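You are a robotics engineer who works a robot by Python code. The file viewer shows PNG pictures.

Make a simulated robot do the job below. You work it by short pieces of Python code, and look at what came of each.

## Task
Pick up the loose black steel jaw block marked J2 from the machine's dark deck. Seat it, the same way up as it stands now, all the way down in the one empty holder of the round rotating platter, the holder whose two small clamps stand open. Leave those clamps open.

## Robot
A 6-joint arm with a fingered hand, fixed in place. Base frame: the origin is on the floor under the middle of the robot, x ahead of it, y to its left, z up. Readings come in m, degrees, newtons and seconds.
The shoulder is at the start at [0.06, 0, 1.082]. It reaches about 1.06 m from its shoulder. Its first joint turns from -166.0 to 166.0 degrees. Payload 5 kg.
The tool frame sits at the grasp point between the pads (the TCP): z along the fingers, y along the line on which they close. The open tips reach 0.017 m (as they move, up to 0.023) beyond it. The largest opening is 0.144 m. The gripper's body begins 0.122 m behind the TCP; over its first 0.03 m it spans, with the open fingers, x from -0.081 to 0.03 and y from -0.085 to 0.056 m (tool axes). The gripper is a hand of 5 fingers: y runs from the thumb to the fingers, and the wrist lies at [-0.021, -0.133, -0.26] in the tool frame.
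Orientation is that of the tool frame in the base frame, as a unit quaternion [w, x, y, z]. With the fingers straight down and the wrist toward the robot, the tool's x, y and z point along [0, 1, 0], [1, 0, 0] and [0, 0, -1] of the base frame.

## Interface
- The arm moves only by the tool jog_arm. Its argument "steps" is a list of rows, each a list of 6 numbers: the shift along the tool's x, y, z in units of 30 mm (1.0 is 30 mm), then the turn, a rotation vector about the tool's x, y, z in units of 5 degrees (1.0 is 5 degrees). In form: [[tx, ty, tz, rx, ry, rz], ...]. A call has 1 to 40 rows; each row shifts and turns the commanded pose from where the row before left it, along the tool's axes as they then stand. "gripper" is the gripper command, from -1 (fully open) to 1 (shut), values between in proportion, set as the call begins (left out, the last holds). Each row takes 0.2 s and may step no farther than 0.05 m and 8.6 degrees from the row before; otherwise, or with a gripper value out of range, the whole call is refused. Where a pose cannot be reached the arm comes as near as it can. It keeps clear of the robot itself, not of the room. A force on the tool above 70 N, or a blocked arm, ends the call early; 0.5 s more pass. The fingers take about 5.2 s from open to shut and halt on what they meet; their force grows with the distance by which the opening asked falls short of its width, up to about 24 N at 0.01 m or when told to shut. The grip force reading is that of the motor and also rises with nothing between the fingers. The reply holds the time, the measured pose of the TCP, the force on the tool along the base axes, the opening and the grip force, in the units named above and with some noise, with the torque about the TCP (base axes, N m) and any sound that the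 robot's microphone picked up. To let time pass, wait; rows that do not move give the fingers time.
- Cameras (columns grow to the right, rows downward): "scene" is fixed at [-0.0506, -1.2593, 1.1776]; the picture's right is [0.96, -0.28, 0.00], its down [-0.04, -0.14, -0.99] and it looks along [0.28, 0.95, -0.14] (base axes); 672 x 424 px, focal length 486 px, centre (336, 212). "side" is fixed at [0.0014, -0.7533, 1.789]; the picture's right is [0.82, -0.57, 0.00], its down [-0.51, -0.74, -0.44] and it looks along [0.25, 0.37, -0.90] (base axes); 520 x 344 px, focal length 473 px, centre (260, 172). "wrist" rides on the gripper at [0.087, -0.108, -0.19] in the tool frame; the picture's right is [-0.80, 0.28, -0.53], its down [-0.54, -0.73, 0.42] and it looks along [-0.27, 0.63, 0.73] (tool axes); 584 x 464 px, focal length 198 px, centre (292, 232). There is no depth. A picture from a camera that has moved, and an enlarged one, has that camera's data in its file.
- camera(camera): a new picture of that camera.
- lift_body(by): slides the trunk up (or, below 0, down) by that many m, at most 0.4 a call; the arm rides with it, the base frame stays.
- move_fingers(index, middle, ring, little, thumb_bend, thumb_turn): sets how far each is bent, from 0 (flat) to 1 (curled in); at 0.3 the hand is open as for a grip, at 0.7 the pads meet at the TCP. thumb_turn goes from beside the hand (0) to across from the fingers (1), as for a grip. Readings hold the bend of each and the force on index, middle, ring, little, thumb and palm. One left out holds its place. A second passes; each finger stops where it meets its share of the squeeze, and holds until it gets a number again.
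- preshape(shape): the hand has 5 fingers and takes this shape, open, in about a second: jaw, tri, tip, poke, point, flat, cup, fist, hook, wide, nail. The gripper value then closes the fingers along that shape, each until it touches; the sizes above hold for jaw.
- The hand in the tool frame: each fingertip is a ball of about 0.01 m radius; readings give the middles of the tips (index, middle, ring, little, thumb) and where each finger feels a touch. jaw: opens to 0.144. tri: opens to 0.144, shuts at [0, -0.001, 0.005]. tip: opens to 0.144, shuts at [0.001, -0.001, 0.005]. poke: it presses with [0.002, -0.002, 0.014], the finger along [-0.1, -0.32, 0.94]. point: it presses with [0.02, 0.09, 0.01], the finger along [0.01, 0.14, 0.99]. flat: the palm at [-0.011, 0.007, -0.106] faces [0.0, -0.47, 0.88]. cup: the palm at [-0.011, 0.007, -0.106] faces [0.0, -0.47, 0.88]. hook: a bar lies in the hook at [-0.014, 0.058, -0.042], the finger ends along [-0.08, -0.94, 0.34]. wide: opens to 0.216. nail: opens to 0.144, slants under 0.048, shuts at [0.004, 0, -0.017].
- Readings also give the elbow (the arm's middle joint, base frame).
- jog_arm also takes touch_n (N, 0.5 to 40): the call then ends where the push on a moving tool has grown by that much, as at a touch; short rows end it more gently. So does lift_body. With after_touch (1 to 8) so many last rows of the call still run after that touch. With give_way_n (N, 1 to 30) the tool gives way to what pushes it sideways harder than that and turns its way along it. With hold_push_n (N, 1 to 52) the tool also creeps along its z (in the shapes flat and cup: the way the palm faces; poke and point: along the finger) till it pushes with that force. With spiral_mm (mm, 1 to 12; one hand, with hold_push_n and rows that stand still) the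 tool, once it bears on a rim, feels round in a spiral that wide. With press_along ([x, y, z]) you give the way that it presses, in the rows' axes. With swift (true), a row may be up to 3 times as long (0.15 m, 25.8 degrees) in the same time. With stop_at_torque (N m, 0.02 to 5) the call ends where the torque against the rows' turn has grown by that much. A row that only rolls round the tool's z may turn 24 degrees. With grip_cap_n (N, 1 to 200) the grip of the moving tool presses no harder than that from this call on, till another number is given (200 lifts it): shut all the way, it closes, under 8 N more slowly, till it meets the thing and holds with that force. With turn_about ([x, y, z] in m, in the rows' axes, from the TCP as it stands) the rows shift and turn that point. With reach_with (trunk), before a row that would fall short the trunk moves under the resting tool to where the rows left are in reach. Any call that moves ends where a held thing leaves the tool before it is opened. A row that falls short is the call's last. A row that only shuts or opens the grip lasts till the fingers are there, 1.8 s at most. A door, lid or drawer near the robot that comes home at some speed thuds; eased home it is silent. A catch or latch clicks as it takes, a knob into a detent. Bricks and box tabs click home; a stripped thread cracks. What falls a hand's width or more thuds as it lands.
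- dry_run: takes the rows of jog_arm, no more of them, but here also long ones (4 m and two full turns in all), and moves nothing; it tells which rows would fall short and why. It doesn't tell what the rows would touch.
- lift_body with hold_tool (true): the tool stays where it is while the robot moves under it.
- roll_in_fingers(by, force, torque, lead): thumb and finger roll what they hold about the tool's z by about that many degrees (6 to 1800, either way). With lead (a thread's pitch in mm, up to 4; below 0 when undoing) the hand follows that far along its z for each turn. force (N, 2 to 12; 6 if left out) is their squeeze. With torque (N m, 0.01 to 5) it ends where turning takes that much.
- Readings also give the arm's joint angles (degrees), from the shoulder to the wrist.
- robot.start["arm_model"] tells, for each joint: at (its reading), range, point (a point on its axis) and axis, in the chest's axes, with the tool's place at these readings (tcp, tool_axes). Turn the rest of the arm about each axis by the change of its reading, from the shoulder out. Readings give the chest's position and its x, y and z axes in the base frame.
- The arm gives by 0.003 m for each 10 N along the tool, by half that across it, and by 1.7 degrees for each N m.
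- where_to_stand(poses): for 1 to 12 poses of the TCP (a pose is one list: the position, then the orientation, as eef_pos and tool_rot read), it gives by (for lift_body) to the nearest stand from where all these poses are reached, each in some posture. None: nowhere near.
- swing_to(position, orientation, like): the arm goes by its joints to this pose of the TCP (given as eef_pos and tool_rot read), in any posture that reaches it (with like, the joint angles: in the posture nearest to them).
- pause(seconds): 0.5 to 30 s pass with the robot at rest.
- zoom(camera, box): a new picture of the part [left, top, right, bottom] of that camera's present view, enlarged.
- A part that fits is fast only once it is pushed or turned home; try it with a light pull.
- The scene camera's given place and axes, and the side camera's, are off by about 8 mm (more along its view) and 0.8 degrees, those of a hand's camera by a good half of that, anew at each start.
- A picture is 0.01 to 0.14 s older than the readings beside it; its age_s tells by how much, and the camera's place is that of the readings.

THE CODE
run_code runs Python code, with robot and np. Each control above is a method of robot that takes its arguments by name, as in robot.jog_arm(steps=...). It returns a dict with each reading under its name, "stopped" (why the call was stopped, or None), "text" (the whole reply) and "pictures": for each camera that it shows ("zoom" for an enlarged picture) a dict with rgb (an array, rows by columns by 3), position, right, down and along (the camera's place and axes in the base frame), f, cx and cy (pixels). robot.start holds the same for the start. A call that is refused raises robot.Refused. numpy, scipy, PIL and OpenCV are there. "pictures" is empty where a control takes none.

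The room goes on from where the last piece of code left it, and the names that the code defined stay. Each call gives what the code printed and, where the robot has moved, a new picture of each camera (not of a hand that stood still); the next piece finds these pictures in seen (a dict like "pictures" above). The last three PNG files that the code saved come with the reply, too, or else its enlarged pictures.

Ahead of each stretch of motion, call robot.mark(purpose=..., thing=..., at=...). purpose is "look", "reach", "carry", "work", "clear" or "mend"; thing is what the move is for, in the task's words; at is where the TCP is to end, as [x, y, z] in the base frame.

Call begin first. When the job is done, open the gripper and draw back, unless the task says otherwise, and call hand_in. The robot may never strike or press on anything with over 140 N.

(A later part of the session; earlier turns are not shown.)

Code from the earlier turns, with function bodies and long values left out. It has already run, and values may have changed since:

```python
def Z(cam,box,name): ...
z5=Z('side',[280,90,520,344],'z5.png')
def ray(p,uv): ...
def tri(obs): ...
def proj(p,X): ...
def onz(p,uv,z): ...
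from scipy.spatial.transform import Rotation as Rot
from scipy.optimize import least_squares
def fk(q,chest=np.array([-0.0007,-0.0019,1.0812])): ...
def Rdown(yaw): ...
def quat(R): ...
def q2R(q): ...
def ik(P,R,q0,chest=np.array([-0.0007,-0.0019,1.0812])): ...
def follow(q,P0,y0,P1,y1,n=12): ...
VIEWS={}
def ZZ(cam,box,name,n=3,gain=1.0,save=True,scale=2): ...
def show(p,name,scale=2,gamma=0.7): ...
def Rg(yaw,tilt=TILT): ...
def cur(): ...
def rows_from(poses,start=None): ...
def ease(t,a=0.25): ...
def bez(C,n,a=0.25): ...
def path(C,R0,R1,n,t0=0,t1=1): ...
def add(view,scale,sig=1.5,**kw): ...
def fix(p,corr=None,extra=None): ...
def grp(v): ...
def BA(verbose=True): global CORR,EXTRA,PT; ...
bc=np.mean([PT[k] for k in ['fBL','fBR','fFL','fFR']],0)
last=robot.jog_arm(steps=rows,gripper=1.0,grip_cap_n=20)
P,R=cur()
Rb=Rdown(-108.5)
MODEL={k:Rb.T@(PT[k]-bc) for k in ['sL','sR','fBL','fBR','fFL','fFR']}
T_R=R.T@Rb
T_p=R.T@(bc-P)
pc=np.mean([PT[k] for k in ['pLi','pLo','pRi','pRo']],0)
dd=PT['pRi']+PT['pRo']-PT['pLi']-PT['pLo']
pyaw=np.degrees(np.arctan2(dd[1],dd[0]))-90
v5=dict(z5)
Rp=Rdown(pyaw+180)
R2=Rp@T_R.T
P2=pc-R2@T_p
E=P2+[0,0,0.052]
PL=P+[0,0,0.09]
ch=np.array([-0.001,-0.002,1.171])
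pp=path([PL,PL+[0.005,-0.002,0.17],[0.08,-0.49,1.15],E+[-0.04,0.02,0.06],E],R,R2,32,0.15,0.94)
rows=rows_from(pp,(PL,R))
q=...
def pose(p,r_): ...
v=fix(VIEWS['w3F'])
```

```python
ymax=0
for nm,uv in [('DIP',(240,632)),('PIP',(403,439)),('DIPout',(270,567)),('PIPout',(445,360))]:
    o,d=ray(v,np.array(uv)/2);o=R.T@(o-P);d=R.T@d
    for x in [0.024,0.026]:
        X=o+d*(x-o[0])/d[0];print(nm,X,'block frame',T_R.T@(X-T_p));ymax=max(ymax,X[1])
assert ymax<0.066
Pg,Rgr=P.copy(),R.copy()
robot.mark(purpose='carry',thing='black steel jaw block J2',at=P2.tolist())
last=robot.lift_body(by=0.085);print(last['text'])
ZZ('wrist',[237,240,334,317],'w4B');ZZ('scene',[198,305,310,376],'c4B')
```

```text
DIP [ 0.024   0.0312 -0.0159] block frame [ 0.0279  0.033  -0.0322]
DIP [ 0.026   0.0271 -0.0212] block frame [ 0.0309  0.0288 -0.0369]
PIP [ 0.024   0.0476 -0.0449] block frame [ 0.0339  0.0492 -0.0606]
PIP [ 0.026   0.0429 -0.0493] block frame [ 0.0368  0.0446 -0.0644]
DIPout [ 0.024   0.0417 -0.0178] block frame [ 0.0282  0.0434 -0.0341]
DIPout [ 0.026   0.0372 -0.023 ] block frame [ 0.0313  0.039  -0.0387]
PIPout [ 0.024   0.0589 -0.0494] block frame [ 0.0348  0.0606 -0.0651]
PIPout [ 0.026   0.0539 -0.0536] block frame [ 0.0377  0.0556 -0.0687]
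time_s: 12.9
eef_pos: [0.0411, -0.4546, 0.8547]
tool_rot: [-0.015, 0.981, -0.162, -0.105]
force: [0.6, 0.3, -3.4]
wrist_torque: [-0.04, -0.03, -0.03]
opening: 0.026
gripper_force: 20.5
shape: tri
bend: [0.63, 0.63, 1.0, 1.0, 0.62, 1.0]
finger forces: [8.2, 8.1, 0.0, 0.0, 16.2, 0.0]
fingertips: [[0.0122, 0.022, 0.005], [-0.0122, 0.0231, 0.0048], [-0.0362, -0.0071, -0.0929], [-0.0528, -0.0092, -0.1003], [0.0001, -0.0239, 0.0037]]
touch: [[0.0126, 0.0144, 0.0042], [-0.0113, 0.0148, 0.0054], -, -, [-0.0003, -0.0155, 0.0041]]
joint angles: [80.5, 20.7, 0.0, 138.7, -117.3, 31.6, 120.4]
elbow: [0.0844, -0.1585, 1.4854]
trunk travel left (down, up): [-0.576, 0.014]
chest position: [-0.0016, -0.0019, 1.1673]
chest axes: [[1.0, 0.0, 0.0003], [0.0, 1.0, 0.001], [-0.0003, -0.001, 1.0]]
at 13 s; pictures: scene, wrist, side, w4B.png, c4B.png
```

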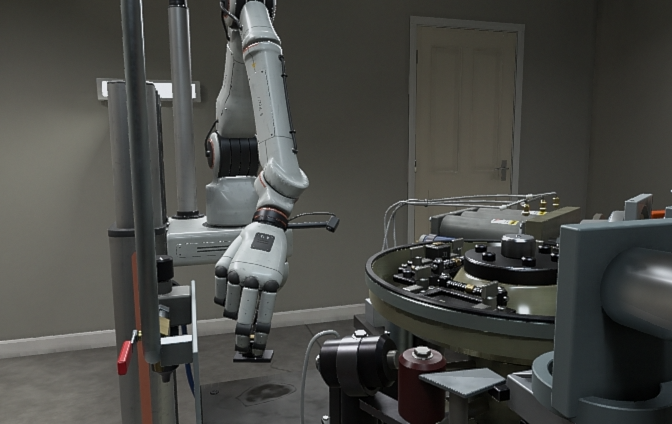

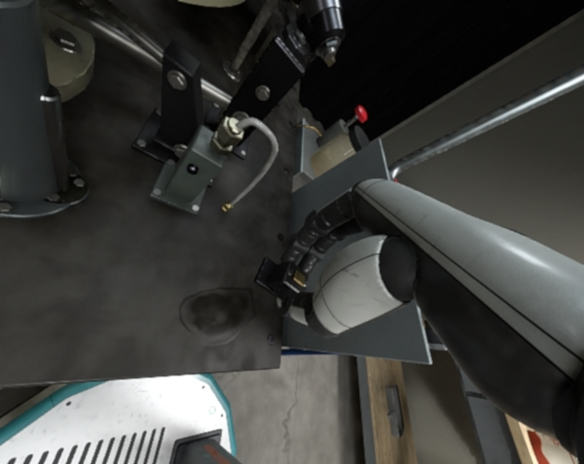

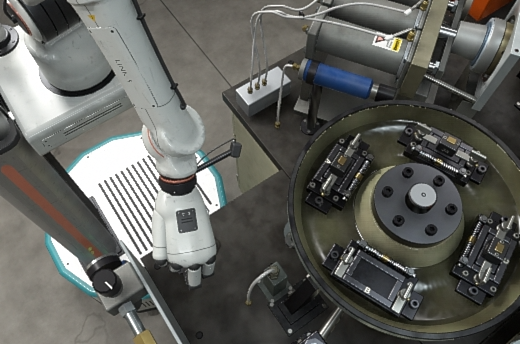

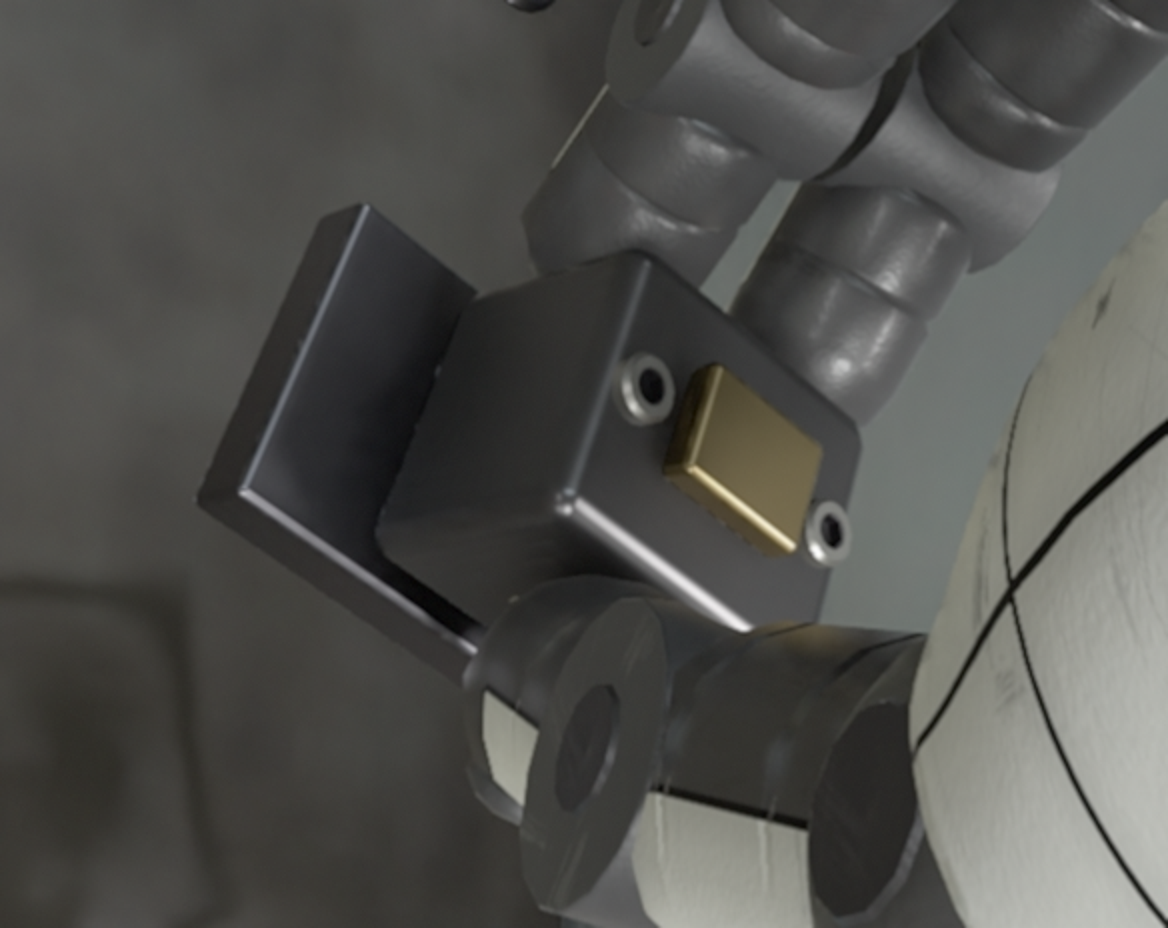

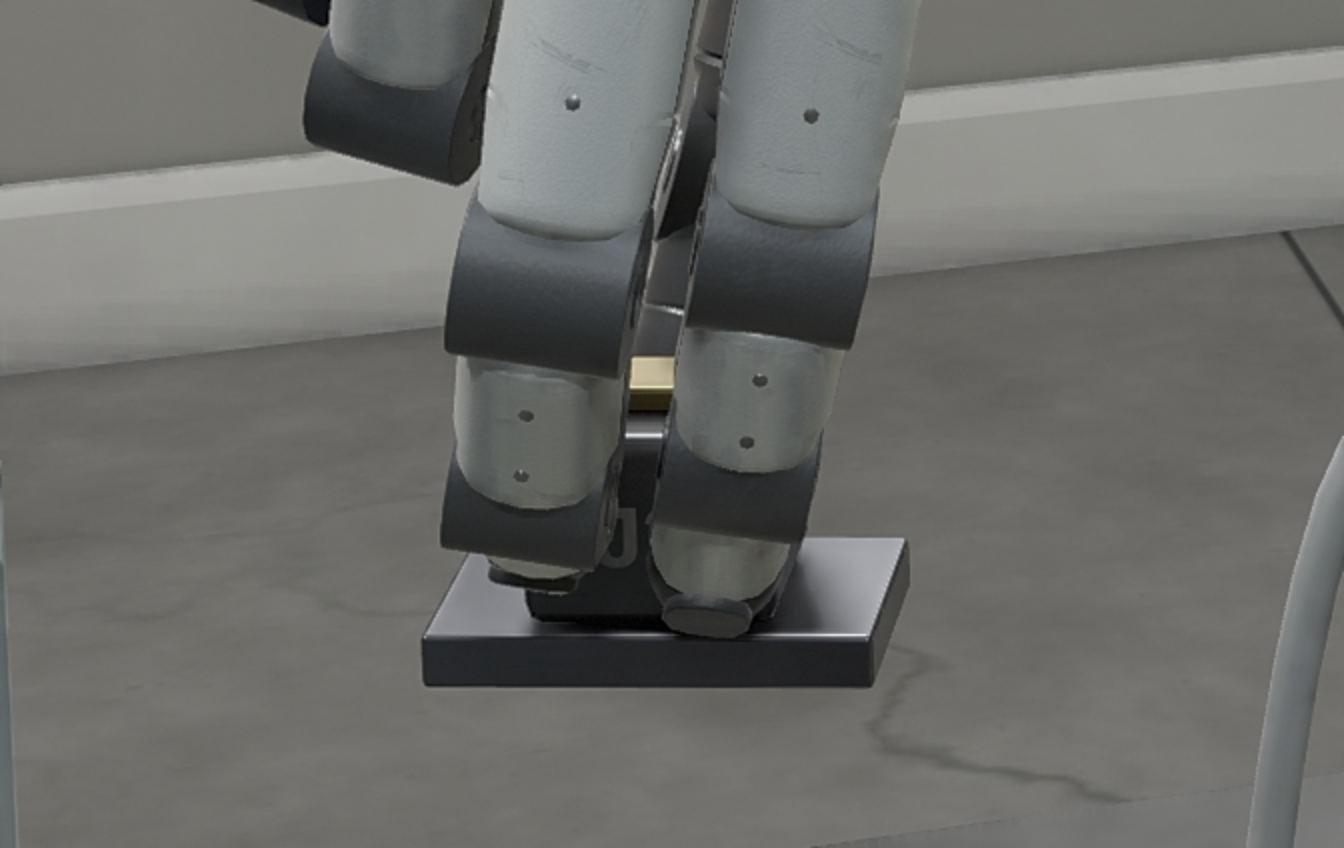

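```python
P,R=cur();P4,R4=P.copy(),R.copy()
E=P2+[0,0,0.05]
pp=path([P,P+[0.012,-0.012,0.16],[0.09,-0.52,1.15],E+[-0.04,0.02,0.06],E],R,R2,32,0.16,0.96)
rows=rows_from(pp)
t=robot.dry_run(steps=rows)['text'];print(t);assert t.startswith('every row')
last=robot.jog_arm(steps=rows);print(last['text']);print(E,np.array(quat(R2)))
ZZ('wrist',[205,225,345,336],'w5H');ZZ('scene',[398,238,528,320],'c5H');ZZ('side',[320,230,440,310],'s5H')
```

```text
every row is in reach
fingertips at the last pose, as now bent (base frame): [[0.292, -0.683, 1.049], [0.3, -0.705, 1.054], [0.273, -0.718, 1.155], [0.278, -0.733, 1.165], [0.253, -0.711, 1.052]]
time_s: 20.4
eef_pos: [0.2746, -0.7026, 1.0556]
tool_rot: [0.09, 0.562, 0.82, -0.055]
force: [-0.6, -0.1, -3.7]
wrist_torque: [-0.03, -0.03, 0.01]
opening: 0.0263
gripper_force: 19.9
shape: tri
bend: [0.63, 0.64, 1.0, 1.0, 0.62, 1.0]
finger forces: [8.4, 9.1, 0.0, 0.1, 17.6, 0.1]
fingertips: [[0.0117, 0.022, 0.0057], [-0.0129, 0.0216, 0.0056], [-0.0362, -0.0069, -0.0927], [-0.054, -0.0082, -0.1009], [0.0001, -0.0239, 0.0037]]
touch: [[0.012, 0.0139, 0.0051], [-0.0131, 0.0135, 0.0049], -, -, [0.0002, -0.0159, 0.0044]]
joint angles: [84.0, 54.2, 0.0, 45.2, 9.2, 99.3, -145.8]
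elbow: [0.0934, -0.3071, 1.3437]
joints allow a turn about the tool's z of: [80.0, -10.0]
trunk travel left (down, up): [-0.576, 0.014]
chest position: [-0.0005, -0.0017, 1.1679]
chest axes: [[1.0, 0.0, 0.0], [0.0, 1.0, 0.002], [0.0, -0.002, 1.0]]
[ 0.2758 -0.7006  1.0533] [ 0.0889  0.5602  0.8216 -0.0578]
at 20 s; pictures: scene, wrist, side, w5H.png, c5H.png, s5H.png
```

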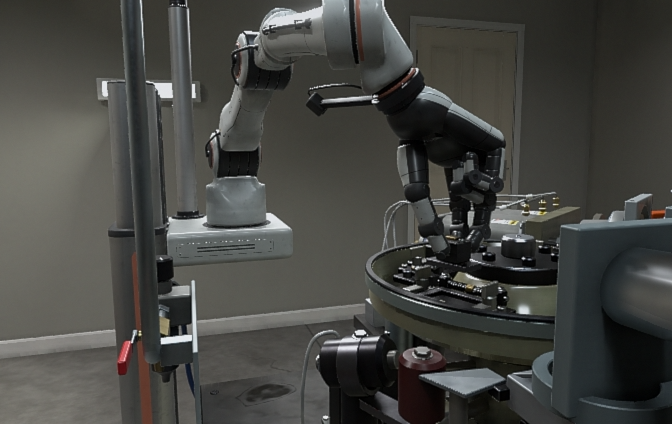

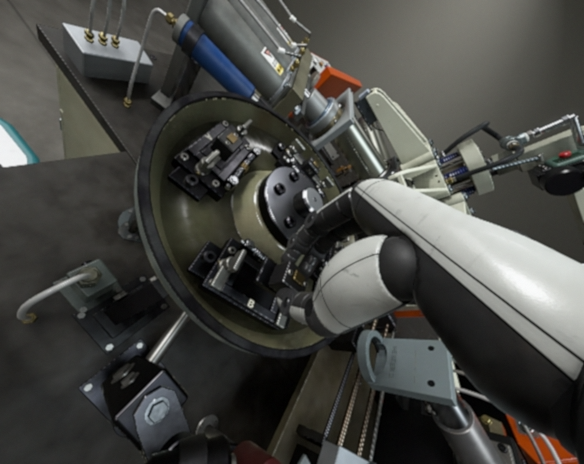

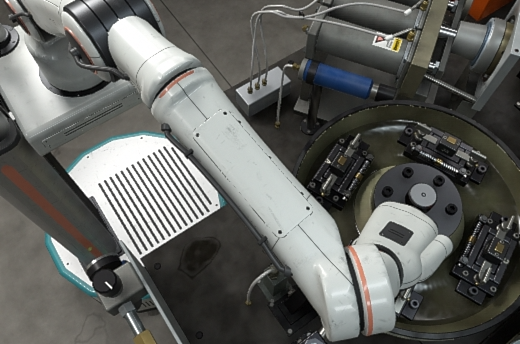

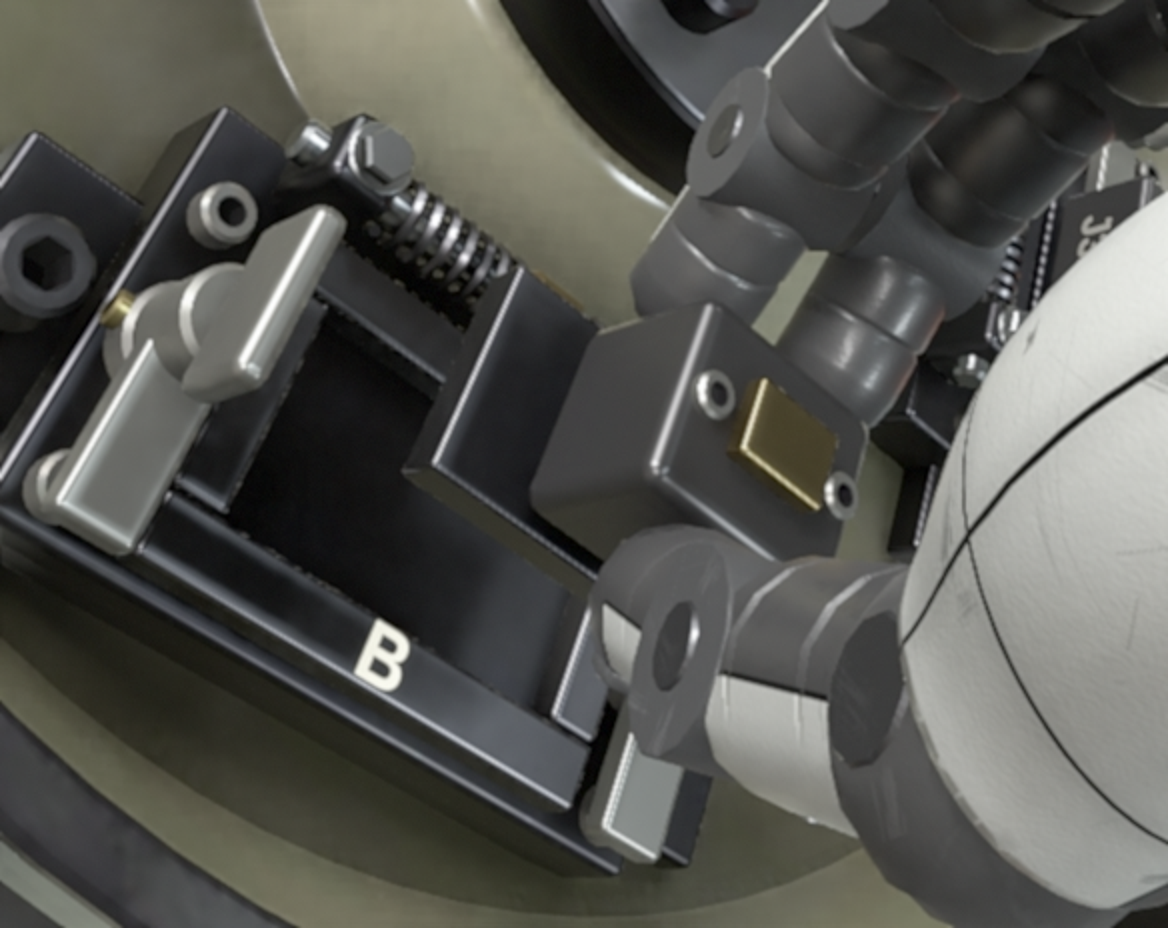

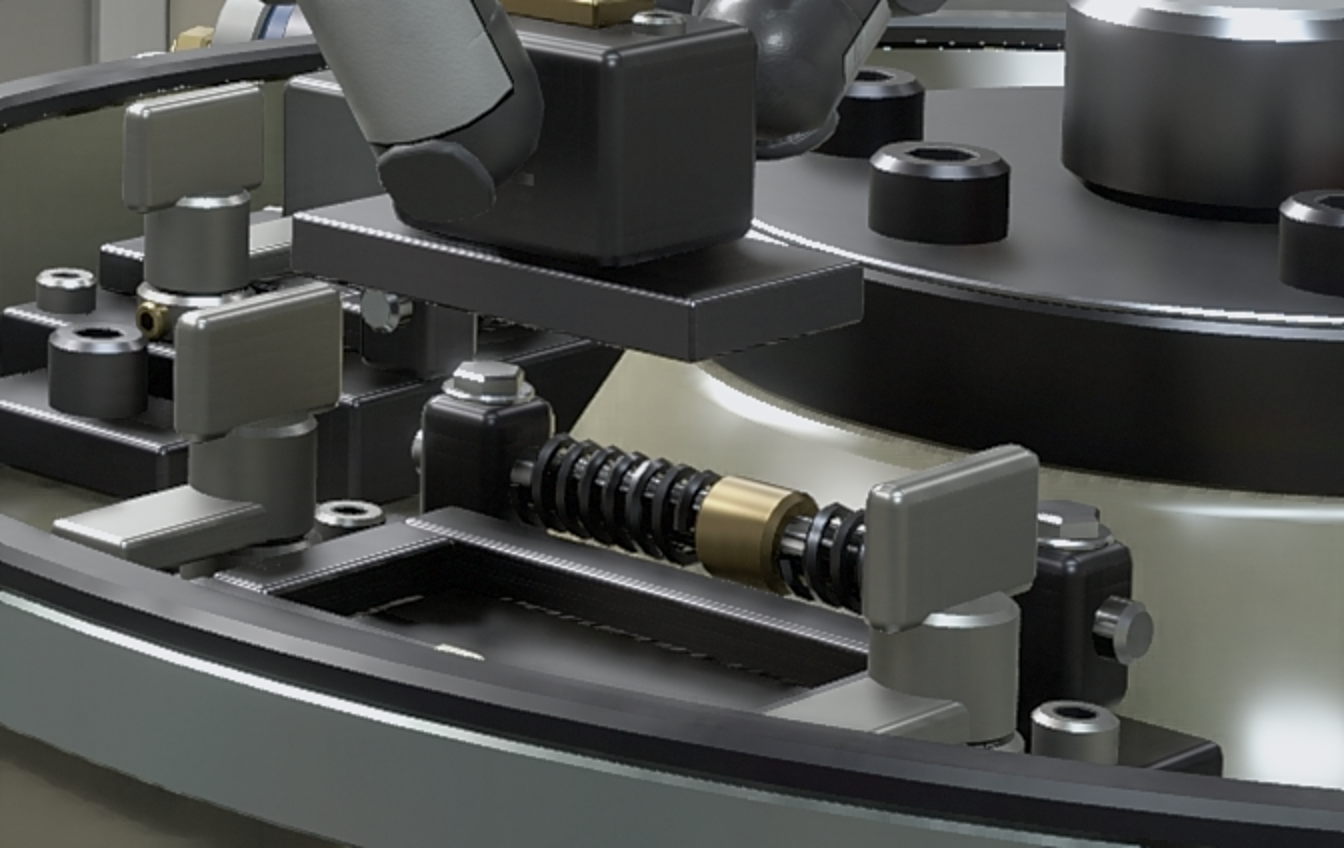

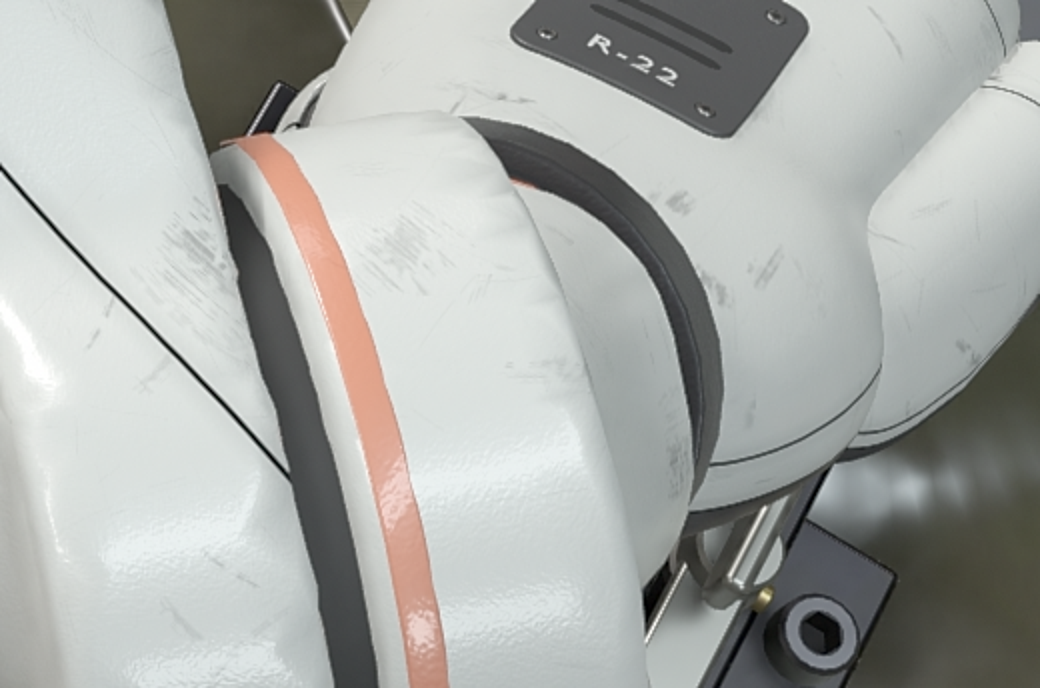

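```python
add('w5H',2,bs=(42,264),scL=(229,211),hexL=(387,155),B=(382,656),pLi=(327,308),pLo=(228,513),pRo=(551,717))
add('c5H',2,scL=(351,510),hexL=(488,368),hexR=(1066,509),scR=(1075,712))
BA(False)
pc=np.mean([PT[k] for k in ['pLi','pLo','pRi','pRo']],0);dd=PT['pRi']+PT['pRo']-PT['pLi']-PT['pLo'];pyaw=np.degrees(np.arctan2(dd[1],dd[0]))+90
Rp=Rdown(pyaw);print(pc,pyaw)
for k in ['pLi','pLo','pRi','pRo','B','scL','scR','hexL','hexR','bs']: print(k,Rp.T@(PT[k]-pc)*1000)
def fixv(v): return fix(VIEWS[v],None,EXTRA.get(grp(v)))
def fitblock(obs,p0,R0):
    def f(x):
        Rr=R0@Rot.from_rotvec(x[3:]).as_matrix()
        return np.concatenate([proj(fixv(v),p0+x[:3]+Rr@MODEL[k])-np.array(uv)/2 for v,k,uv in obs])
    s=least_squares(f,np.zeros(6),x_scale=0.001);print('res',s.fun.round(1))
    return p0+s.x[:3],R0@Rot.from_rotvec(s.x[3:]).as_matrix()
P,R=cur()
bp,bR=fitblock([('w5H','sR',(718,395)),('w5H','sL',(844,495)),('w5H','fFR',(521,266)),('w5H','fBR',(433,467)),('c5H','fBR',(293,213)),('c5H','fBL',(692,301)),('c5H','fFL',(862,262)),('c5H','sL',(658,16))],P+R@T_p,R@T_R)
print('block in pocket frame',Rp.T@(bp-pc)*1000,np.degrees(Rot.from_matrix(Rp.T@bR).as_rotvec()))
print('by kinematics',Rp.T@(P+R@T_p-pc)*1000,np.degrees(Rot.from_matrix(Rp.T@R@T_R).as_rotvec()))
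```

```text
rms 0.40215319864253285
scene [-1.3639 -4.8145  7.6826] [0.4788 0.4187 0.5211]
side [-0.1275  2.5837  2.178 ] [0.1831 0.1081 0.153 ]
wrist [-3.4734 -3.4242  0.8982] [0.1376 0.1132 0.0823]
w0 [ 0.0225 -0.1676  0.1125] [ 0.0934  0.0226 -0.0038]
w1 [0.1057 0.2424 0.115 ] [-0.028   0.0206 -0.0001]
w2 [ 0.0437 -0.1113 -0.0304] [ 0.0101  0.0024 -0.0009]
w5 [-0.1231 -0.0391 -0.041 ] [ 0.0029 -0.012   0.0034]
ws [-0.083   0.0636 -0.1541] [-0.0423 -0.0335  0.0029]
[ 0.2749 -0.7032  0.9822] 21.815610276443905
pLi [35.3788 18.716  -0.4382]
pLo [ 34.91   -18.716   -0.1763]
pRi [-35.221   18.6202   0.3056]
pRo [-35.0678 -18.6202   0.3089]
B [  0.7497 -25.2998  -1.8025]
scL [57.5381 23.9568  1.6392]
scR [-55.8687  23.962    1.432 ]
hexL [ 45.3018  37.7137 -18.6525]
hexR [-44.4442  38.5088 -18.6416]
bs [77.2154 -0.2232  3.6484]
res [-0.8 -0.3 -0.7  0.5  0.3  0.8 -0.7 -0.4 -0.5 -0.4 -0.1  0.6  0.5 -0.4
  1.4 -1.2]
block in pocket frame [  0.7493  -2.2235 -51.5559] [ 0.046  -0.3281  1.1606]
by kinematics [ -0.4873  -1.6141 -51.8148] [-0.3659  0.0758  0.3732]
at 20 s; pictures: none, as the robot has not moved
```

```python
pcc=pc+Rp@[0.0004,0,0]
def target(h,bp,bR,frac=1.0):
    P,R=cur()
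    dR=Rot.from_rotvec(frac*Rot.from_matrix(Rp@bR.T).as_rotvec()).as_matrix()
    return pcc+[0,0,h]+dR@(P-bp),dR@R
Pt,Rt=target(0.012,bp,bR,0.8)
pp=path([P,Pt+[0,0,0.025],Pt],R,Rt,6,0,0.7)
last=robot.jog_arm(steps=rows_from(pp));print(last['text']);print(Pt)
ZZ('wrist',[215,225,345,328],'w6H');ZZ('scene',[405,250,517,321],'c6H')
```

```text
time_s: 21.9
eef_pos: [0.2775, -0.7011, 1.0159]
tool_rot: [0.09, 0.555, 0.826, -0.052]
force: [0.5, 1.3, -4.1]
wrist_torque: [0.01, -0.01, 0.02]
opening: 0.0263
gripper_force: 20.2
shape: tri
bend: [0.63, 0.64, 1.0, 1.0, 0.62, 1.0]
finger forces: [8.3, 9.1, 0.0, 0.0, 17.5, 0.0]
fingertips: [[0.0117, 0.022, 0.0057], [-0.0129, 0.0216, 0.0056], [-0.0362, -0.0069, -0.0927], [-0.054, -0.0082, -0.1009], [0.0001, -0.0239, 0.0037]]
touch: [[0.0125, 0.0138, 0.0054], [-0.0131, 0.0131, 0.0045], -, -, [0.0001, -0.0158, 0.0037]]
joint angles: [83.8, 56.3, 0.0, 46.8, 10.7, 96.3, -147.4]
elbow: [0.0928, -0.3155, 1.3317]
joints allow a turn about the tool's z of: [90.0, -10.0]
trunk travel left (down, up): [-0.576, 0.014]
chest position: [-0.0004, -0.0019, 1.1679]
chest axes: [[1.0, 0.0, -0.0001], [0.0, 1.0, 0.0021], [0.0001, -0.0021, 1.0]]
[ 0.2768 -0.7022  1.016 ]
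at 22 s; pictures: scene, wrist, side, w6H.png, c6H.png
```

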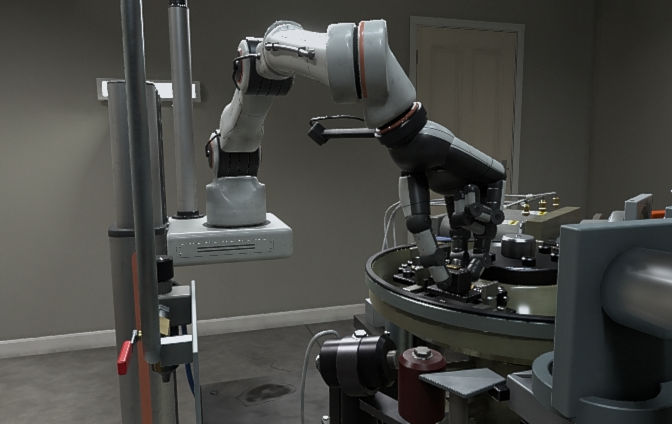

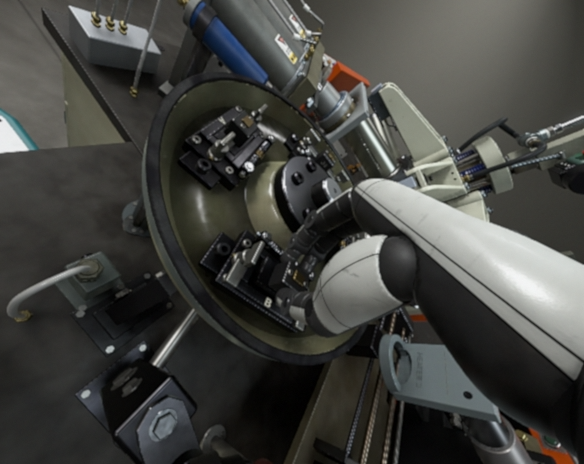

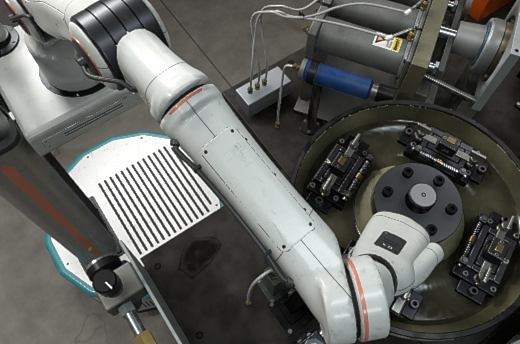

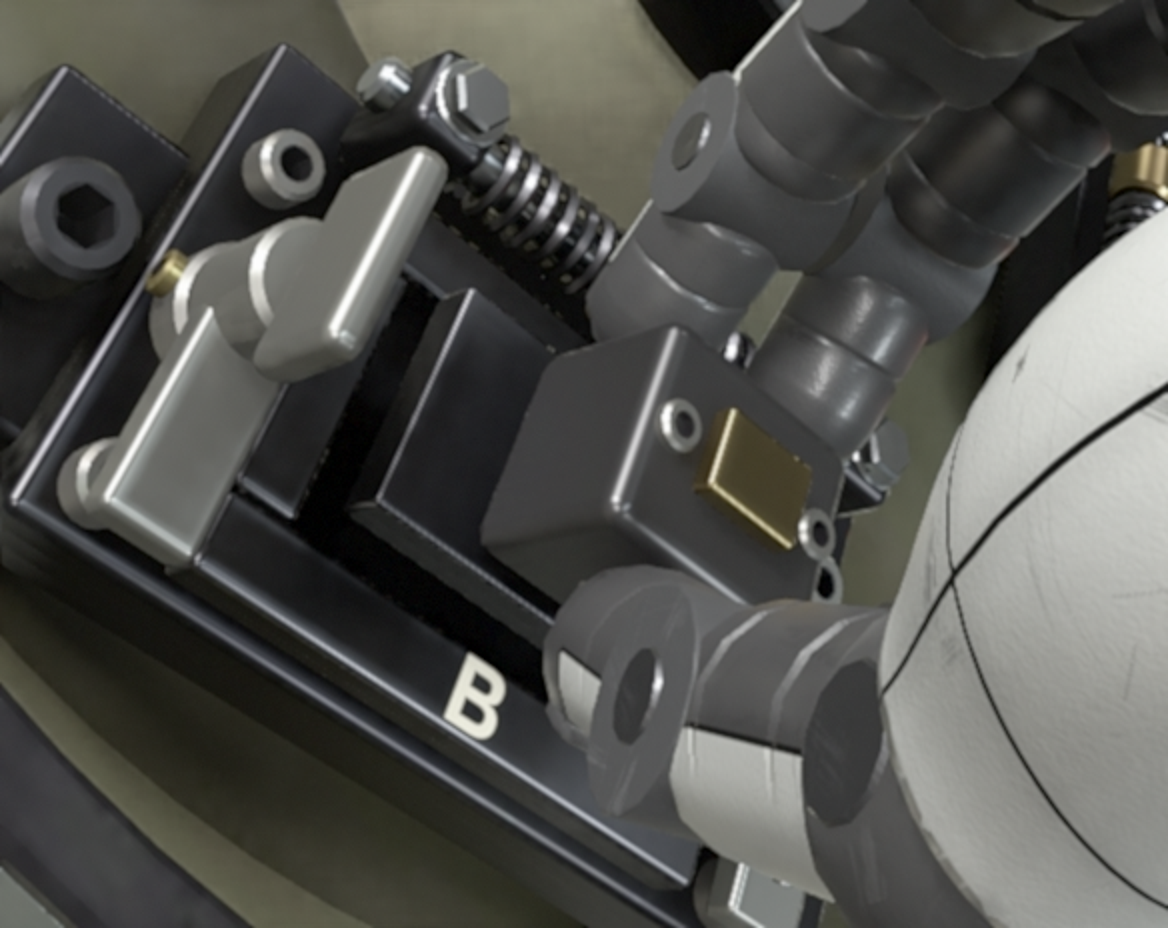

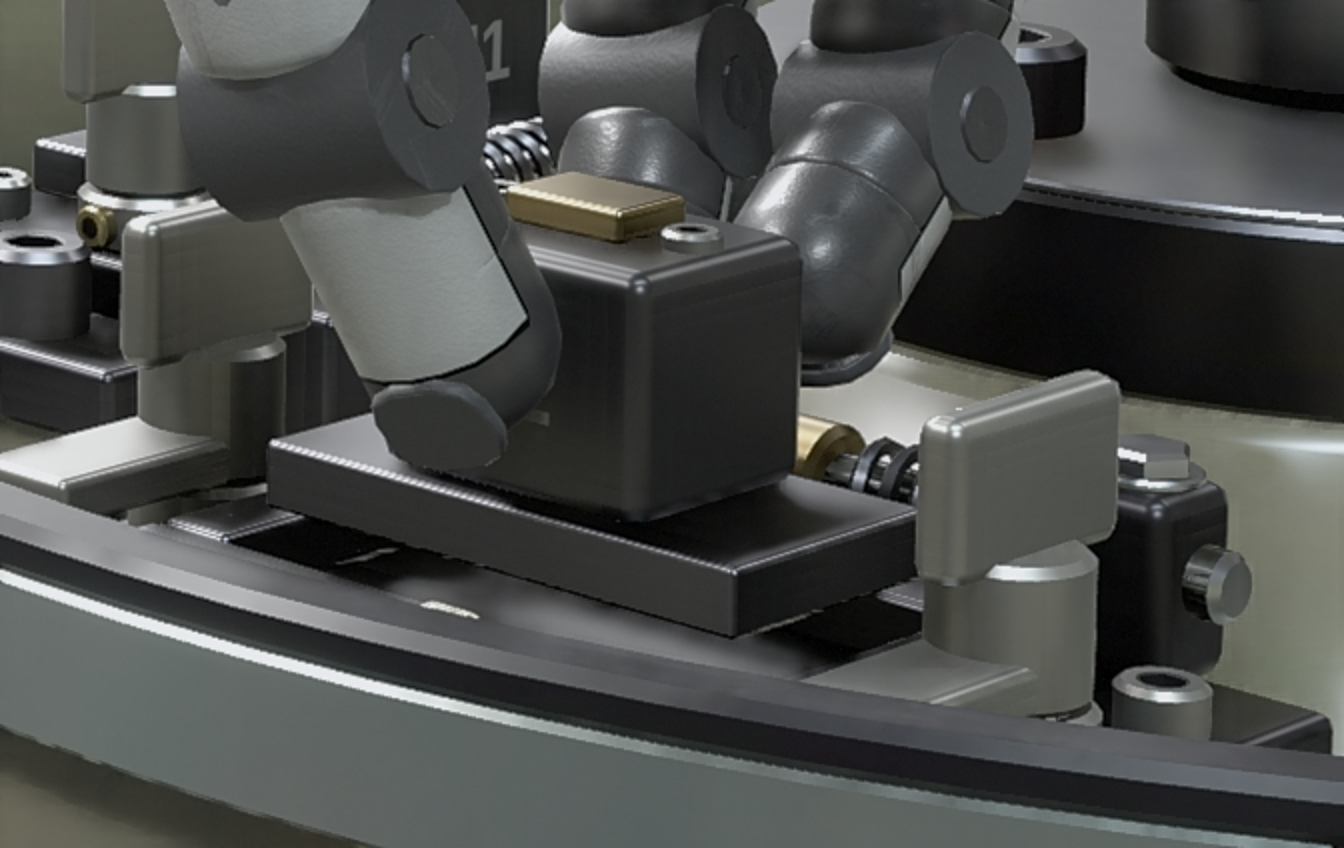

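```python
add('w6H',2,bs=(83,215),scL=(295,163),hexL=(483,97),B=(475,696),pLi=(408,280),pLo=(294,519))
BA(False)
pc=np.mean([PT[k] for k in ['pLi','pLo','pRi','pRo']],0);dd=PT['pRi']+PT['pRo']-PT['pLi']-PT['pLo'];pyaw=np.degrees(np.arctan2(dd[1],dd[0]))+90
Rp=Rdown(pyaw);print(pc,pyaw)
P,R=cur()
bp,bR=fitblock([('w6H','sR',(682,424)),('w6H','sL',(818,533)),('w6H','fFR',(472,288)),('w6H','fBR',(377,503)),('c6H','fBR',(268,440)),('c6H','fBL',(736,569)),('c6H','sL',(691,230))],P+R@T_p,R@T_R)
print('block in pocket frame',Rp.T@(bp-pc)*1000,np.degrees(Rot.from_matrix(Rp.T@bR).as_rotvec()))
print('by kinematics',Rp.T@(P+R@T_p-pc)*1000,np.degrees(Rot.from_matrix(Rp.T@R@T_R).as_rotvec()))
print('tips',(P+np.array(last['fingertips'])[[0,1,4]]@R.T-pc)@Rp*1000)
print('brass sleeve',Rp.T@(tri([(fixv('sH'),np.array((625,139))/2),(fixv('cH'),np.array((793,415))/2)])[0]-pc)*1000)
print('rod end',Rp.T@(tri([(fixv('sH'),np.array((974,345))/2),(fixv('cH'),np.array((1232,530))/2)])[0]-pc)*1000)
```

```text
rms 0.40991201972674973
scene [-1.2878 -5.7638  7.5856] [0.4227 0.4187 0.5026]
side [-0.1932  2.6596  1.7508] [0.1956 0.116  0.1304]
wrist [-3.8073 -3.4403  0.5923] [0.1577 0.1516 0.0681]
w0 [ 0.033  -0.1849  0.1027] [ 0.0987  0.0235 -0.0043]
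w1 [0.129  0.2388 0.1139] [-0.0272  0.0221  0.0019]
w2 [ 0.0836 -0.1122 -0.0241] [ 0.0102  0.0058 -0.0012]
w5 [ 0.1355 -0.0349  0.0345] [0.0033 0.0144 0.0006]
w6 [-0.4991  0.0166 -0.0706] [-0.0015 -0.0335  0.0004]
ws [-0.088   0.059  -0.1582] [-0.042  -0.0361  0.0038]
[ 0.275  -0.7033  0.9825] 21.867114682786948
res [ 0.1  0.3  0.3 -0.2  0.1  0.  -0.4 -0.2 -0.5  0.7 -0.5  0.6  0.9 -1.2]
block in pocket frame [  0.2021   0.0969 -12.6858] [-0.1863 -0.3015 -0.2264]
by kinematics [  0.0128   1.6229 -11.8275] [-0.5376  0.2769 -0.6497]
tips [[ 11.5318  25.1457 -25.7128]
 [-12.5218  24.8502 -30.8769]
 [  0.256  -20.729  -29.4195]]
brass sleeve [ 0.4539 38.4927 -5.2445]
rod end [-55.0431  38.7794  -5.3194]
at 22 s; pictures: none, as the robot has not moved
```

```python
P,R=cur();P6=P.copy();off=Rp@np.array([0.0,-0.0008,0])
pp=[(P+off*min(1,(i+1)/2)-[0,0,dz],R) for i,dz in enumerate([0.002,0.0045,0.007,0.009,0.0105,0.012,0.013,0.014,0.015,0.016,0.017])]
last=robot.jog_arm(steps=rows_from(pp),touch_n=6);print(last['text'])
ZZ('wrist',[215,225,345,328],'w7H');ZZ('scene',[405,250,517,321],'c7H')
```

```text
time_s: 24.5
eef_pos: [0.2771, -0.7013, 1.0039]
tool_rot: [0.09, 0.555, 0.825, -0.053]
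force: [-0.3, 1.0, -1.1]
wrist_torque: [0.0, 0.0, -0.01]
opening: 0.0266
gripper_force: 19.9
shape: tri
bend: [0.63, 0.64, 1.0, 1.0, 0.62, 1.0]
finger forces: [8.4, 9.3, 0.0, 0.0, 18.0, 0.0]
fingertips: [[0.0117, 0.022, 0.0057], [-0.0129, 0.0216, 0.0056], [-0.0362, -0.0069, -0.0927], [-0.054, -0.0082, -0.1009], [0.0001, -0.0239, 0.0037]]
touch: [[0.012, 0.0142, 0.0045], [-0.0138, 0.0137, 0.0048], -, -, [0.0, -0.0163, 0.0042]]
joint angles: [83.8, 56.9, 0.0, 47.4, 11.4, 95.2, -147.7]
elbow: [0.0942, -0.3148, 1.3283]
joints allow a turn about the tool's z of: [90.0, -10.0]
trunk travel left (down, up): [-0.577, 0.013]
chest position: [-0.0005, -0.0017, 1.1678]
chest axes: [[1.0, -0.0001, 0.0], [0.0001, 1.0, 0.0019], [0.0, -0.0019, 1.0]]
stopped in row 10: the force on the tool changed by as much as was asked; the commanded pose now lies on the row's line, as far along as the tool got
at 24 s; pictures: scene, wrist, side, w7H.png, c7H.png
```

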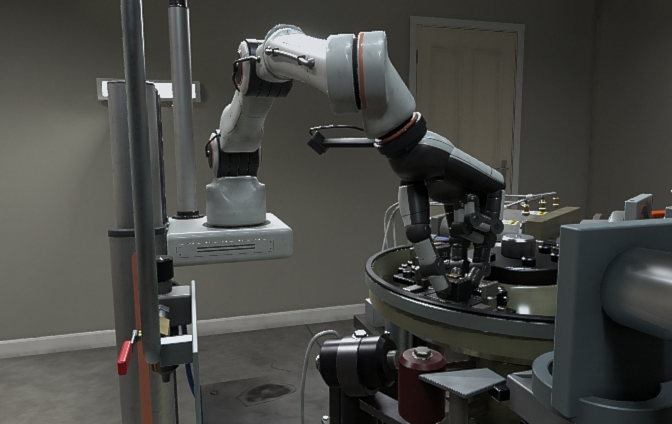

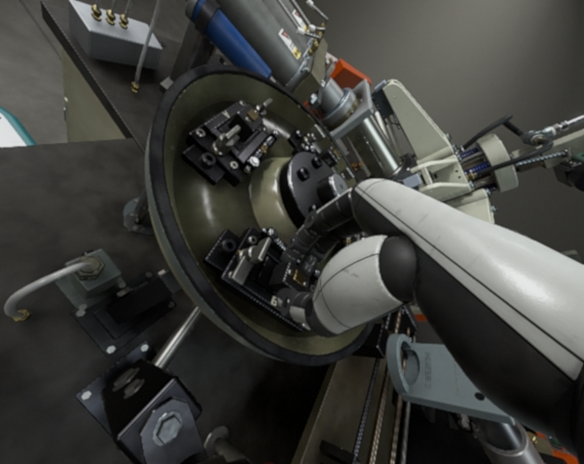

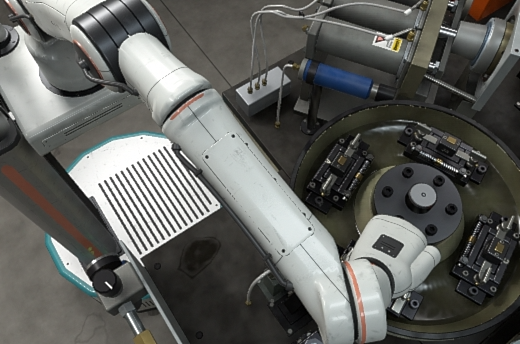

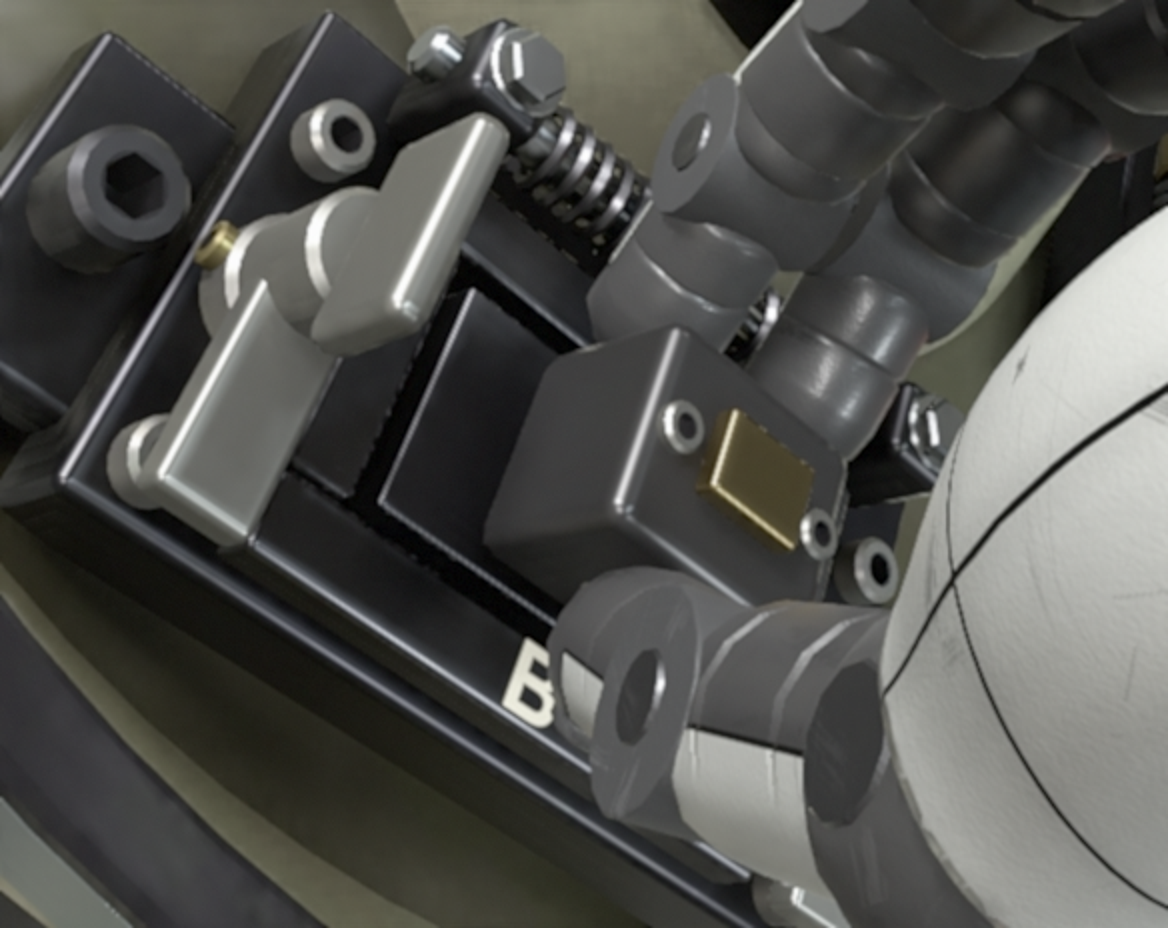

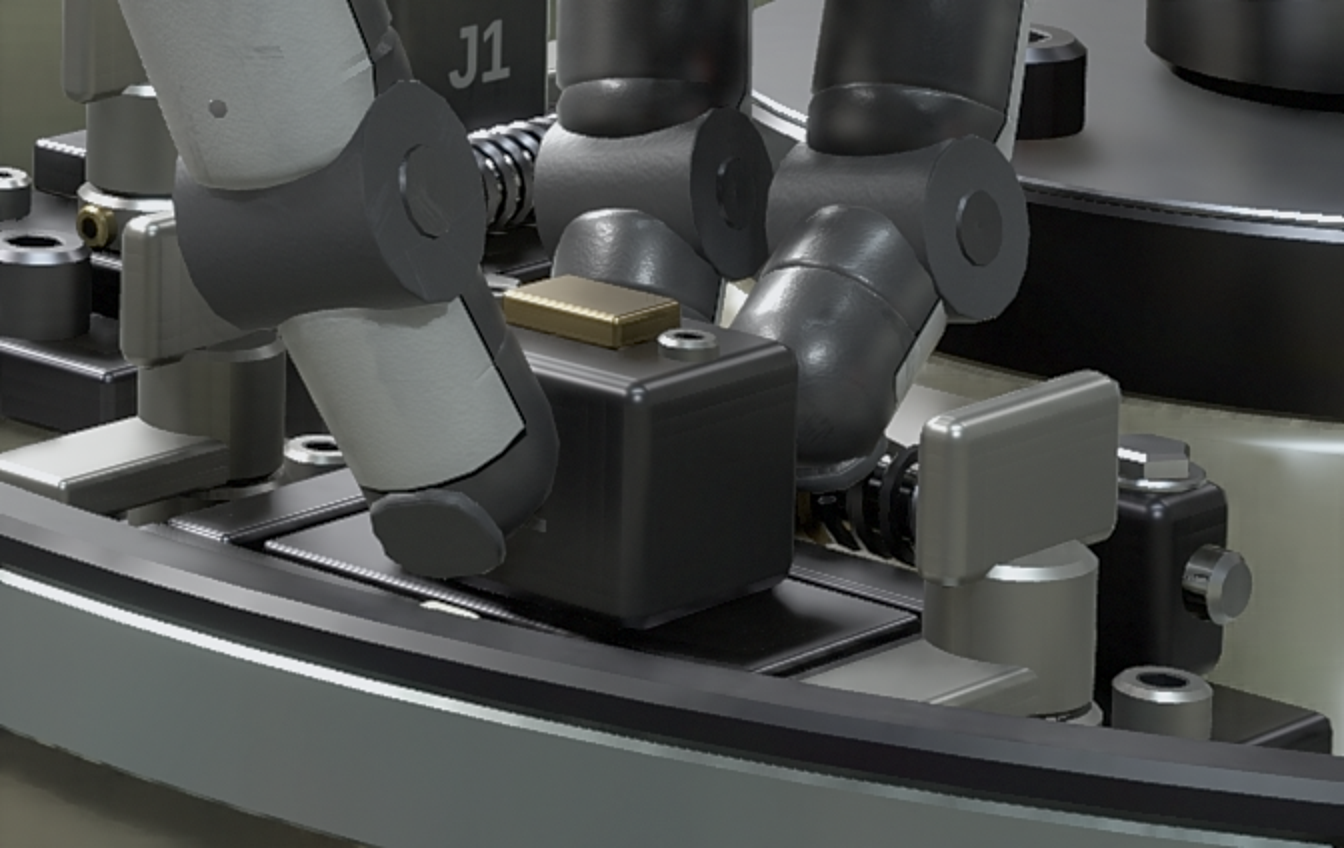

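```python
P,R=cur()
OUT=P+np.array([-0.035,0.075,0.15])
robot.mark(purpose='clear',thing='black steel jaw block J2',at=OUT.tolist())
last=robot.move_fingers(index=0.622,middle=0.622,thumb_bend=0.57);print(last['text'])
ZZ('wrist',[215,225,345,328],'w8H');ZZ('scene',[405,250,517,321],'c8H')
```

```text
time_s: 25.5
eef_pos: [0.2769, -0.7012, 1.0036]
tool_rot: [0.089, 0.555, 0.826, -0.053]
force: [-0.1, -0.6, 0.9]
mean force: [0.07, 0.3, -0.42]
wrist_torque: [0.03, -0.01, -0.02]
opening: 0.0463
gripper_force: 0.1
shape: fingers
bend: [0.62, 0.62, 1.0, 1.0, 0.58, 1.0]
finger forces: [0.0, 0.1, 0.0, 0.0, 0.0, 0.1]
fingertips: [[0.0087, 0.0237, 0.0043], [-0.0153, 0.0246, 0.0054], [-0.0362, -0.0069, -0.0927], [-0.054, -0.0082, -0.1009], [-0.0035, -0.0363, 0.0041]]
joint angles: [83.9, 56.9, 0.0, 47.5, 11.4, 95.1, -147.8]
elbow: [0.0942, -0.3148, 1.3283]
trunk travel left (down, up): [-0.577, 0.013]
chest position: [-0.0005, -0.0016, 1.1679]
chest axes: [[1.0, 0.0, 0.0], [0.0, 1.0, 0.0019], [0.0, -0.0019, 1.0]]
at 26 s; pictures: scene, wrist, side, w8H.png, c8H.png
```

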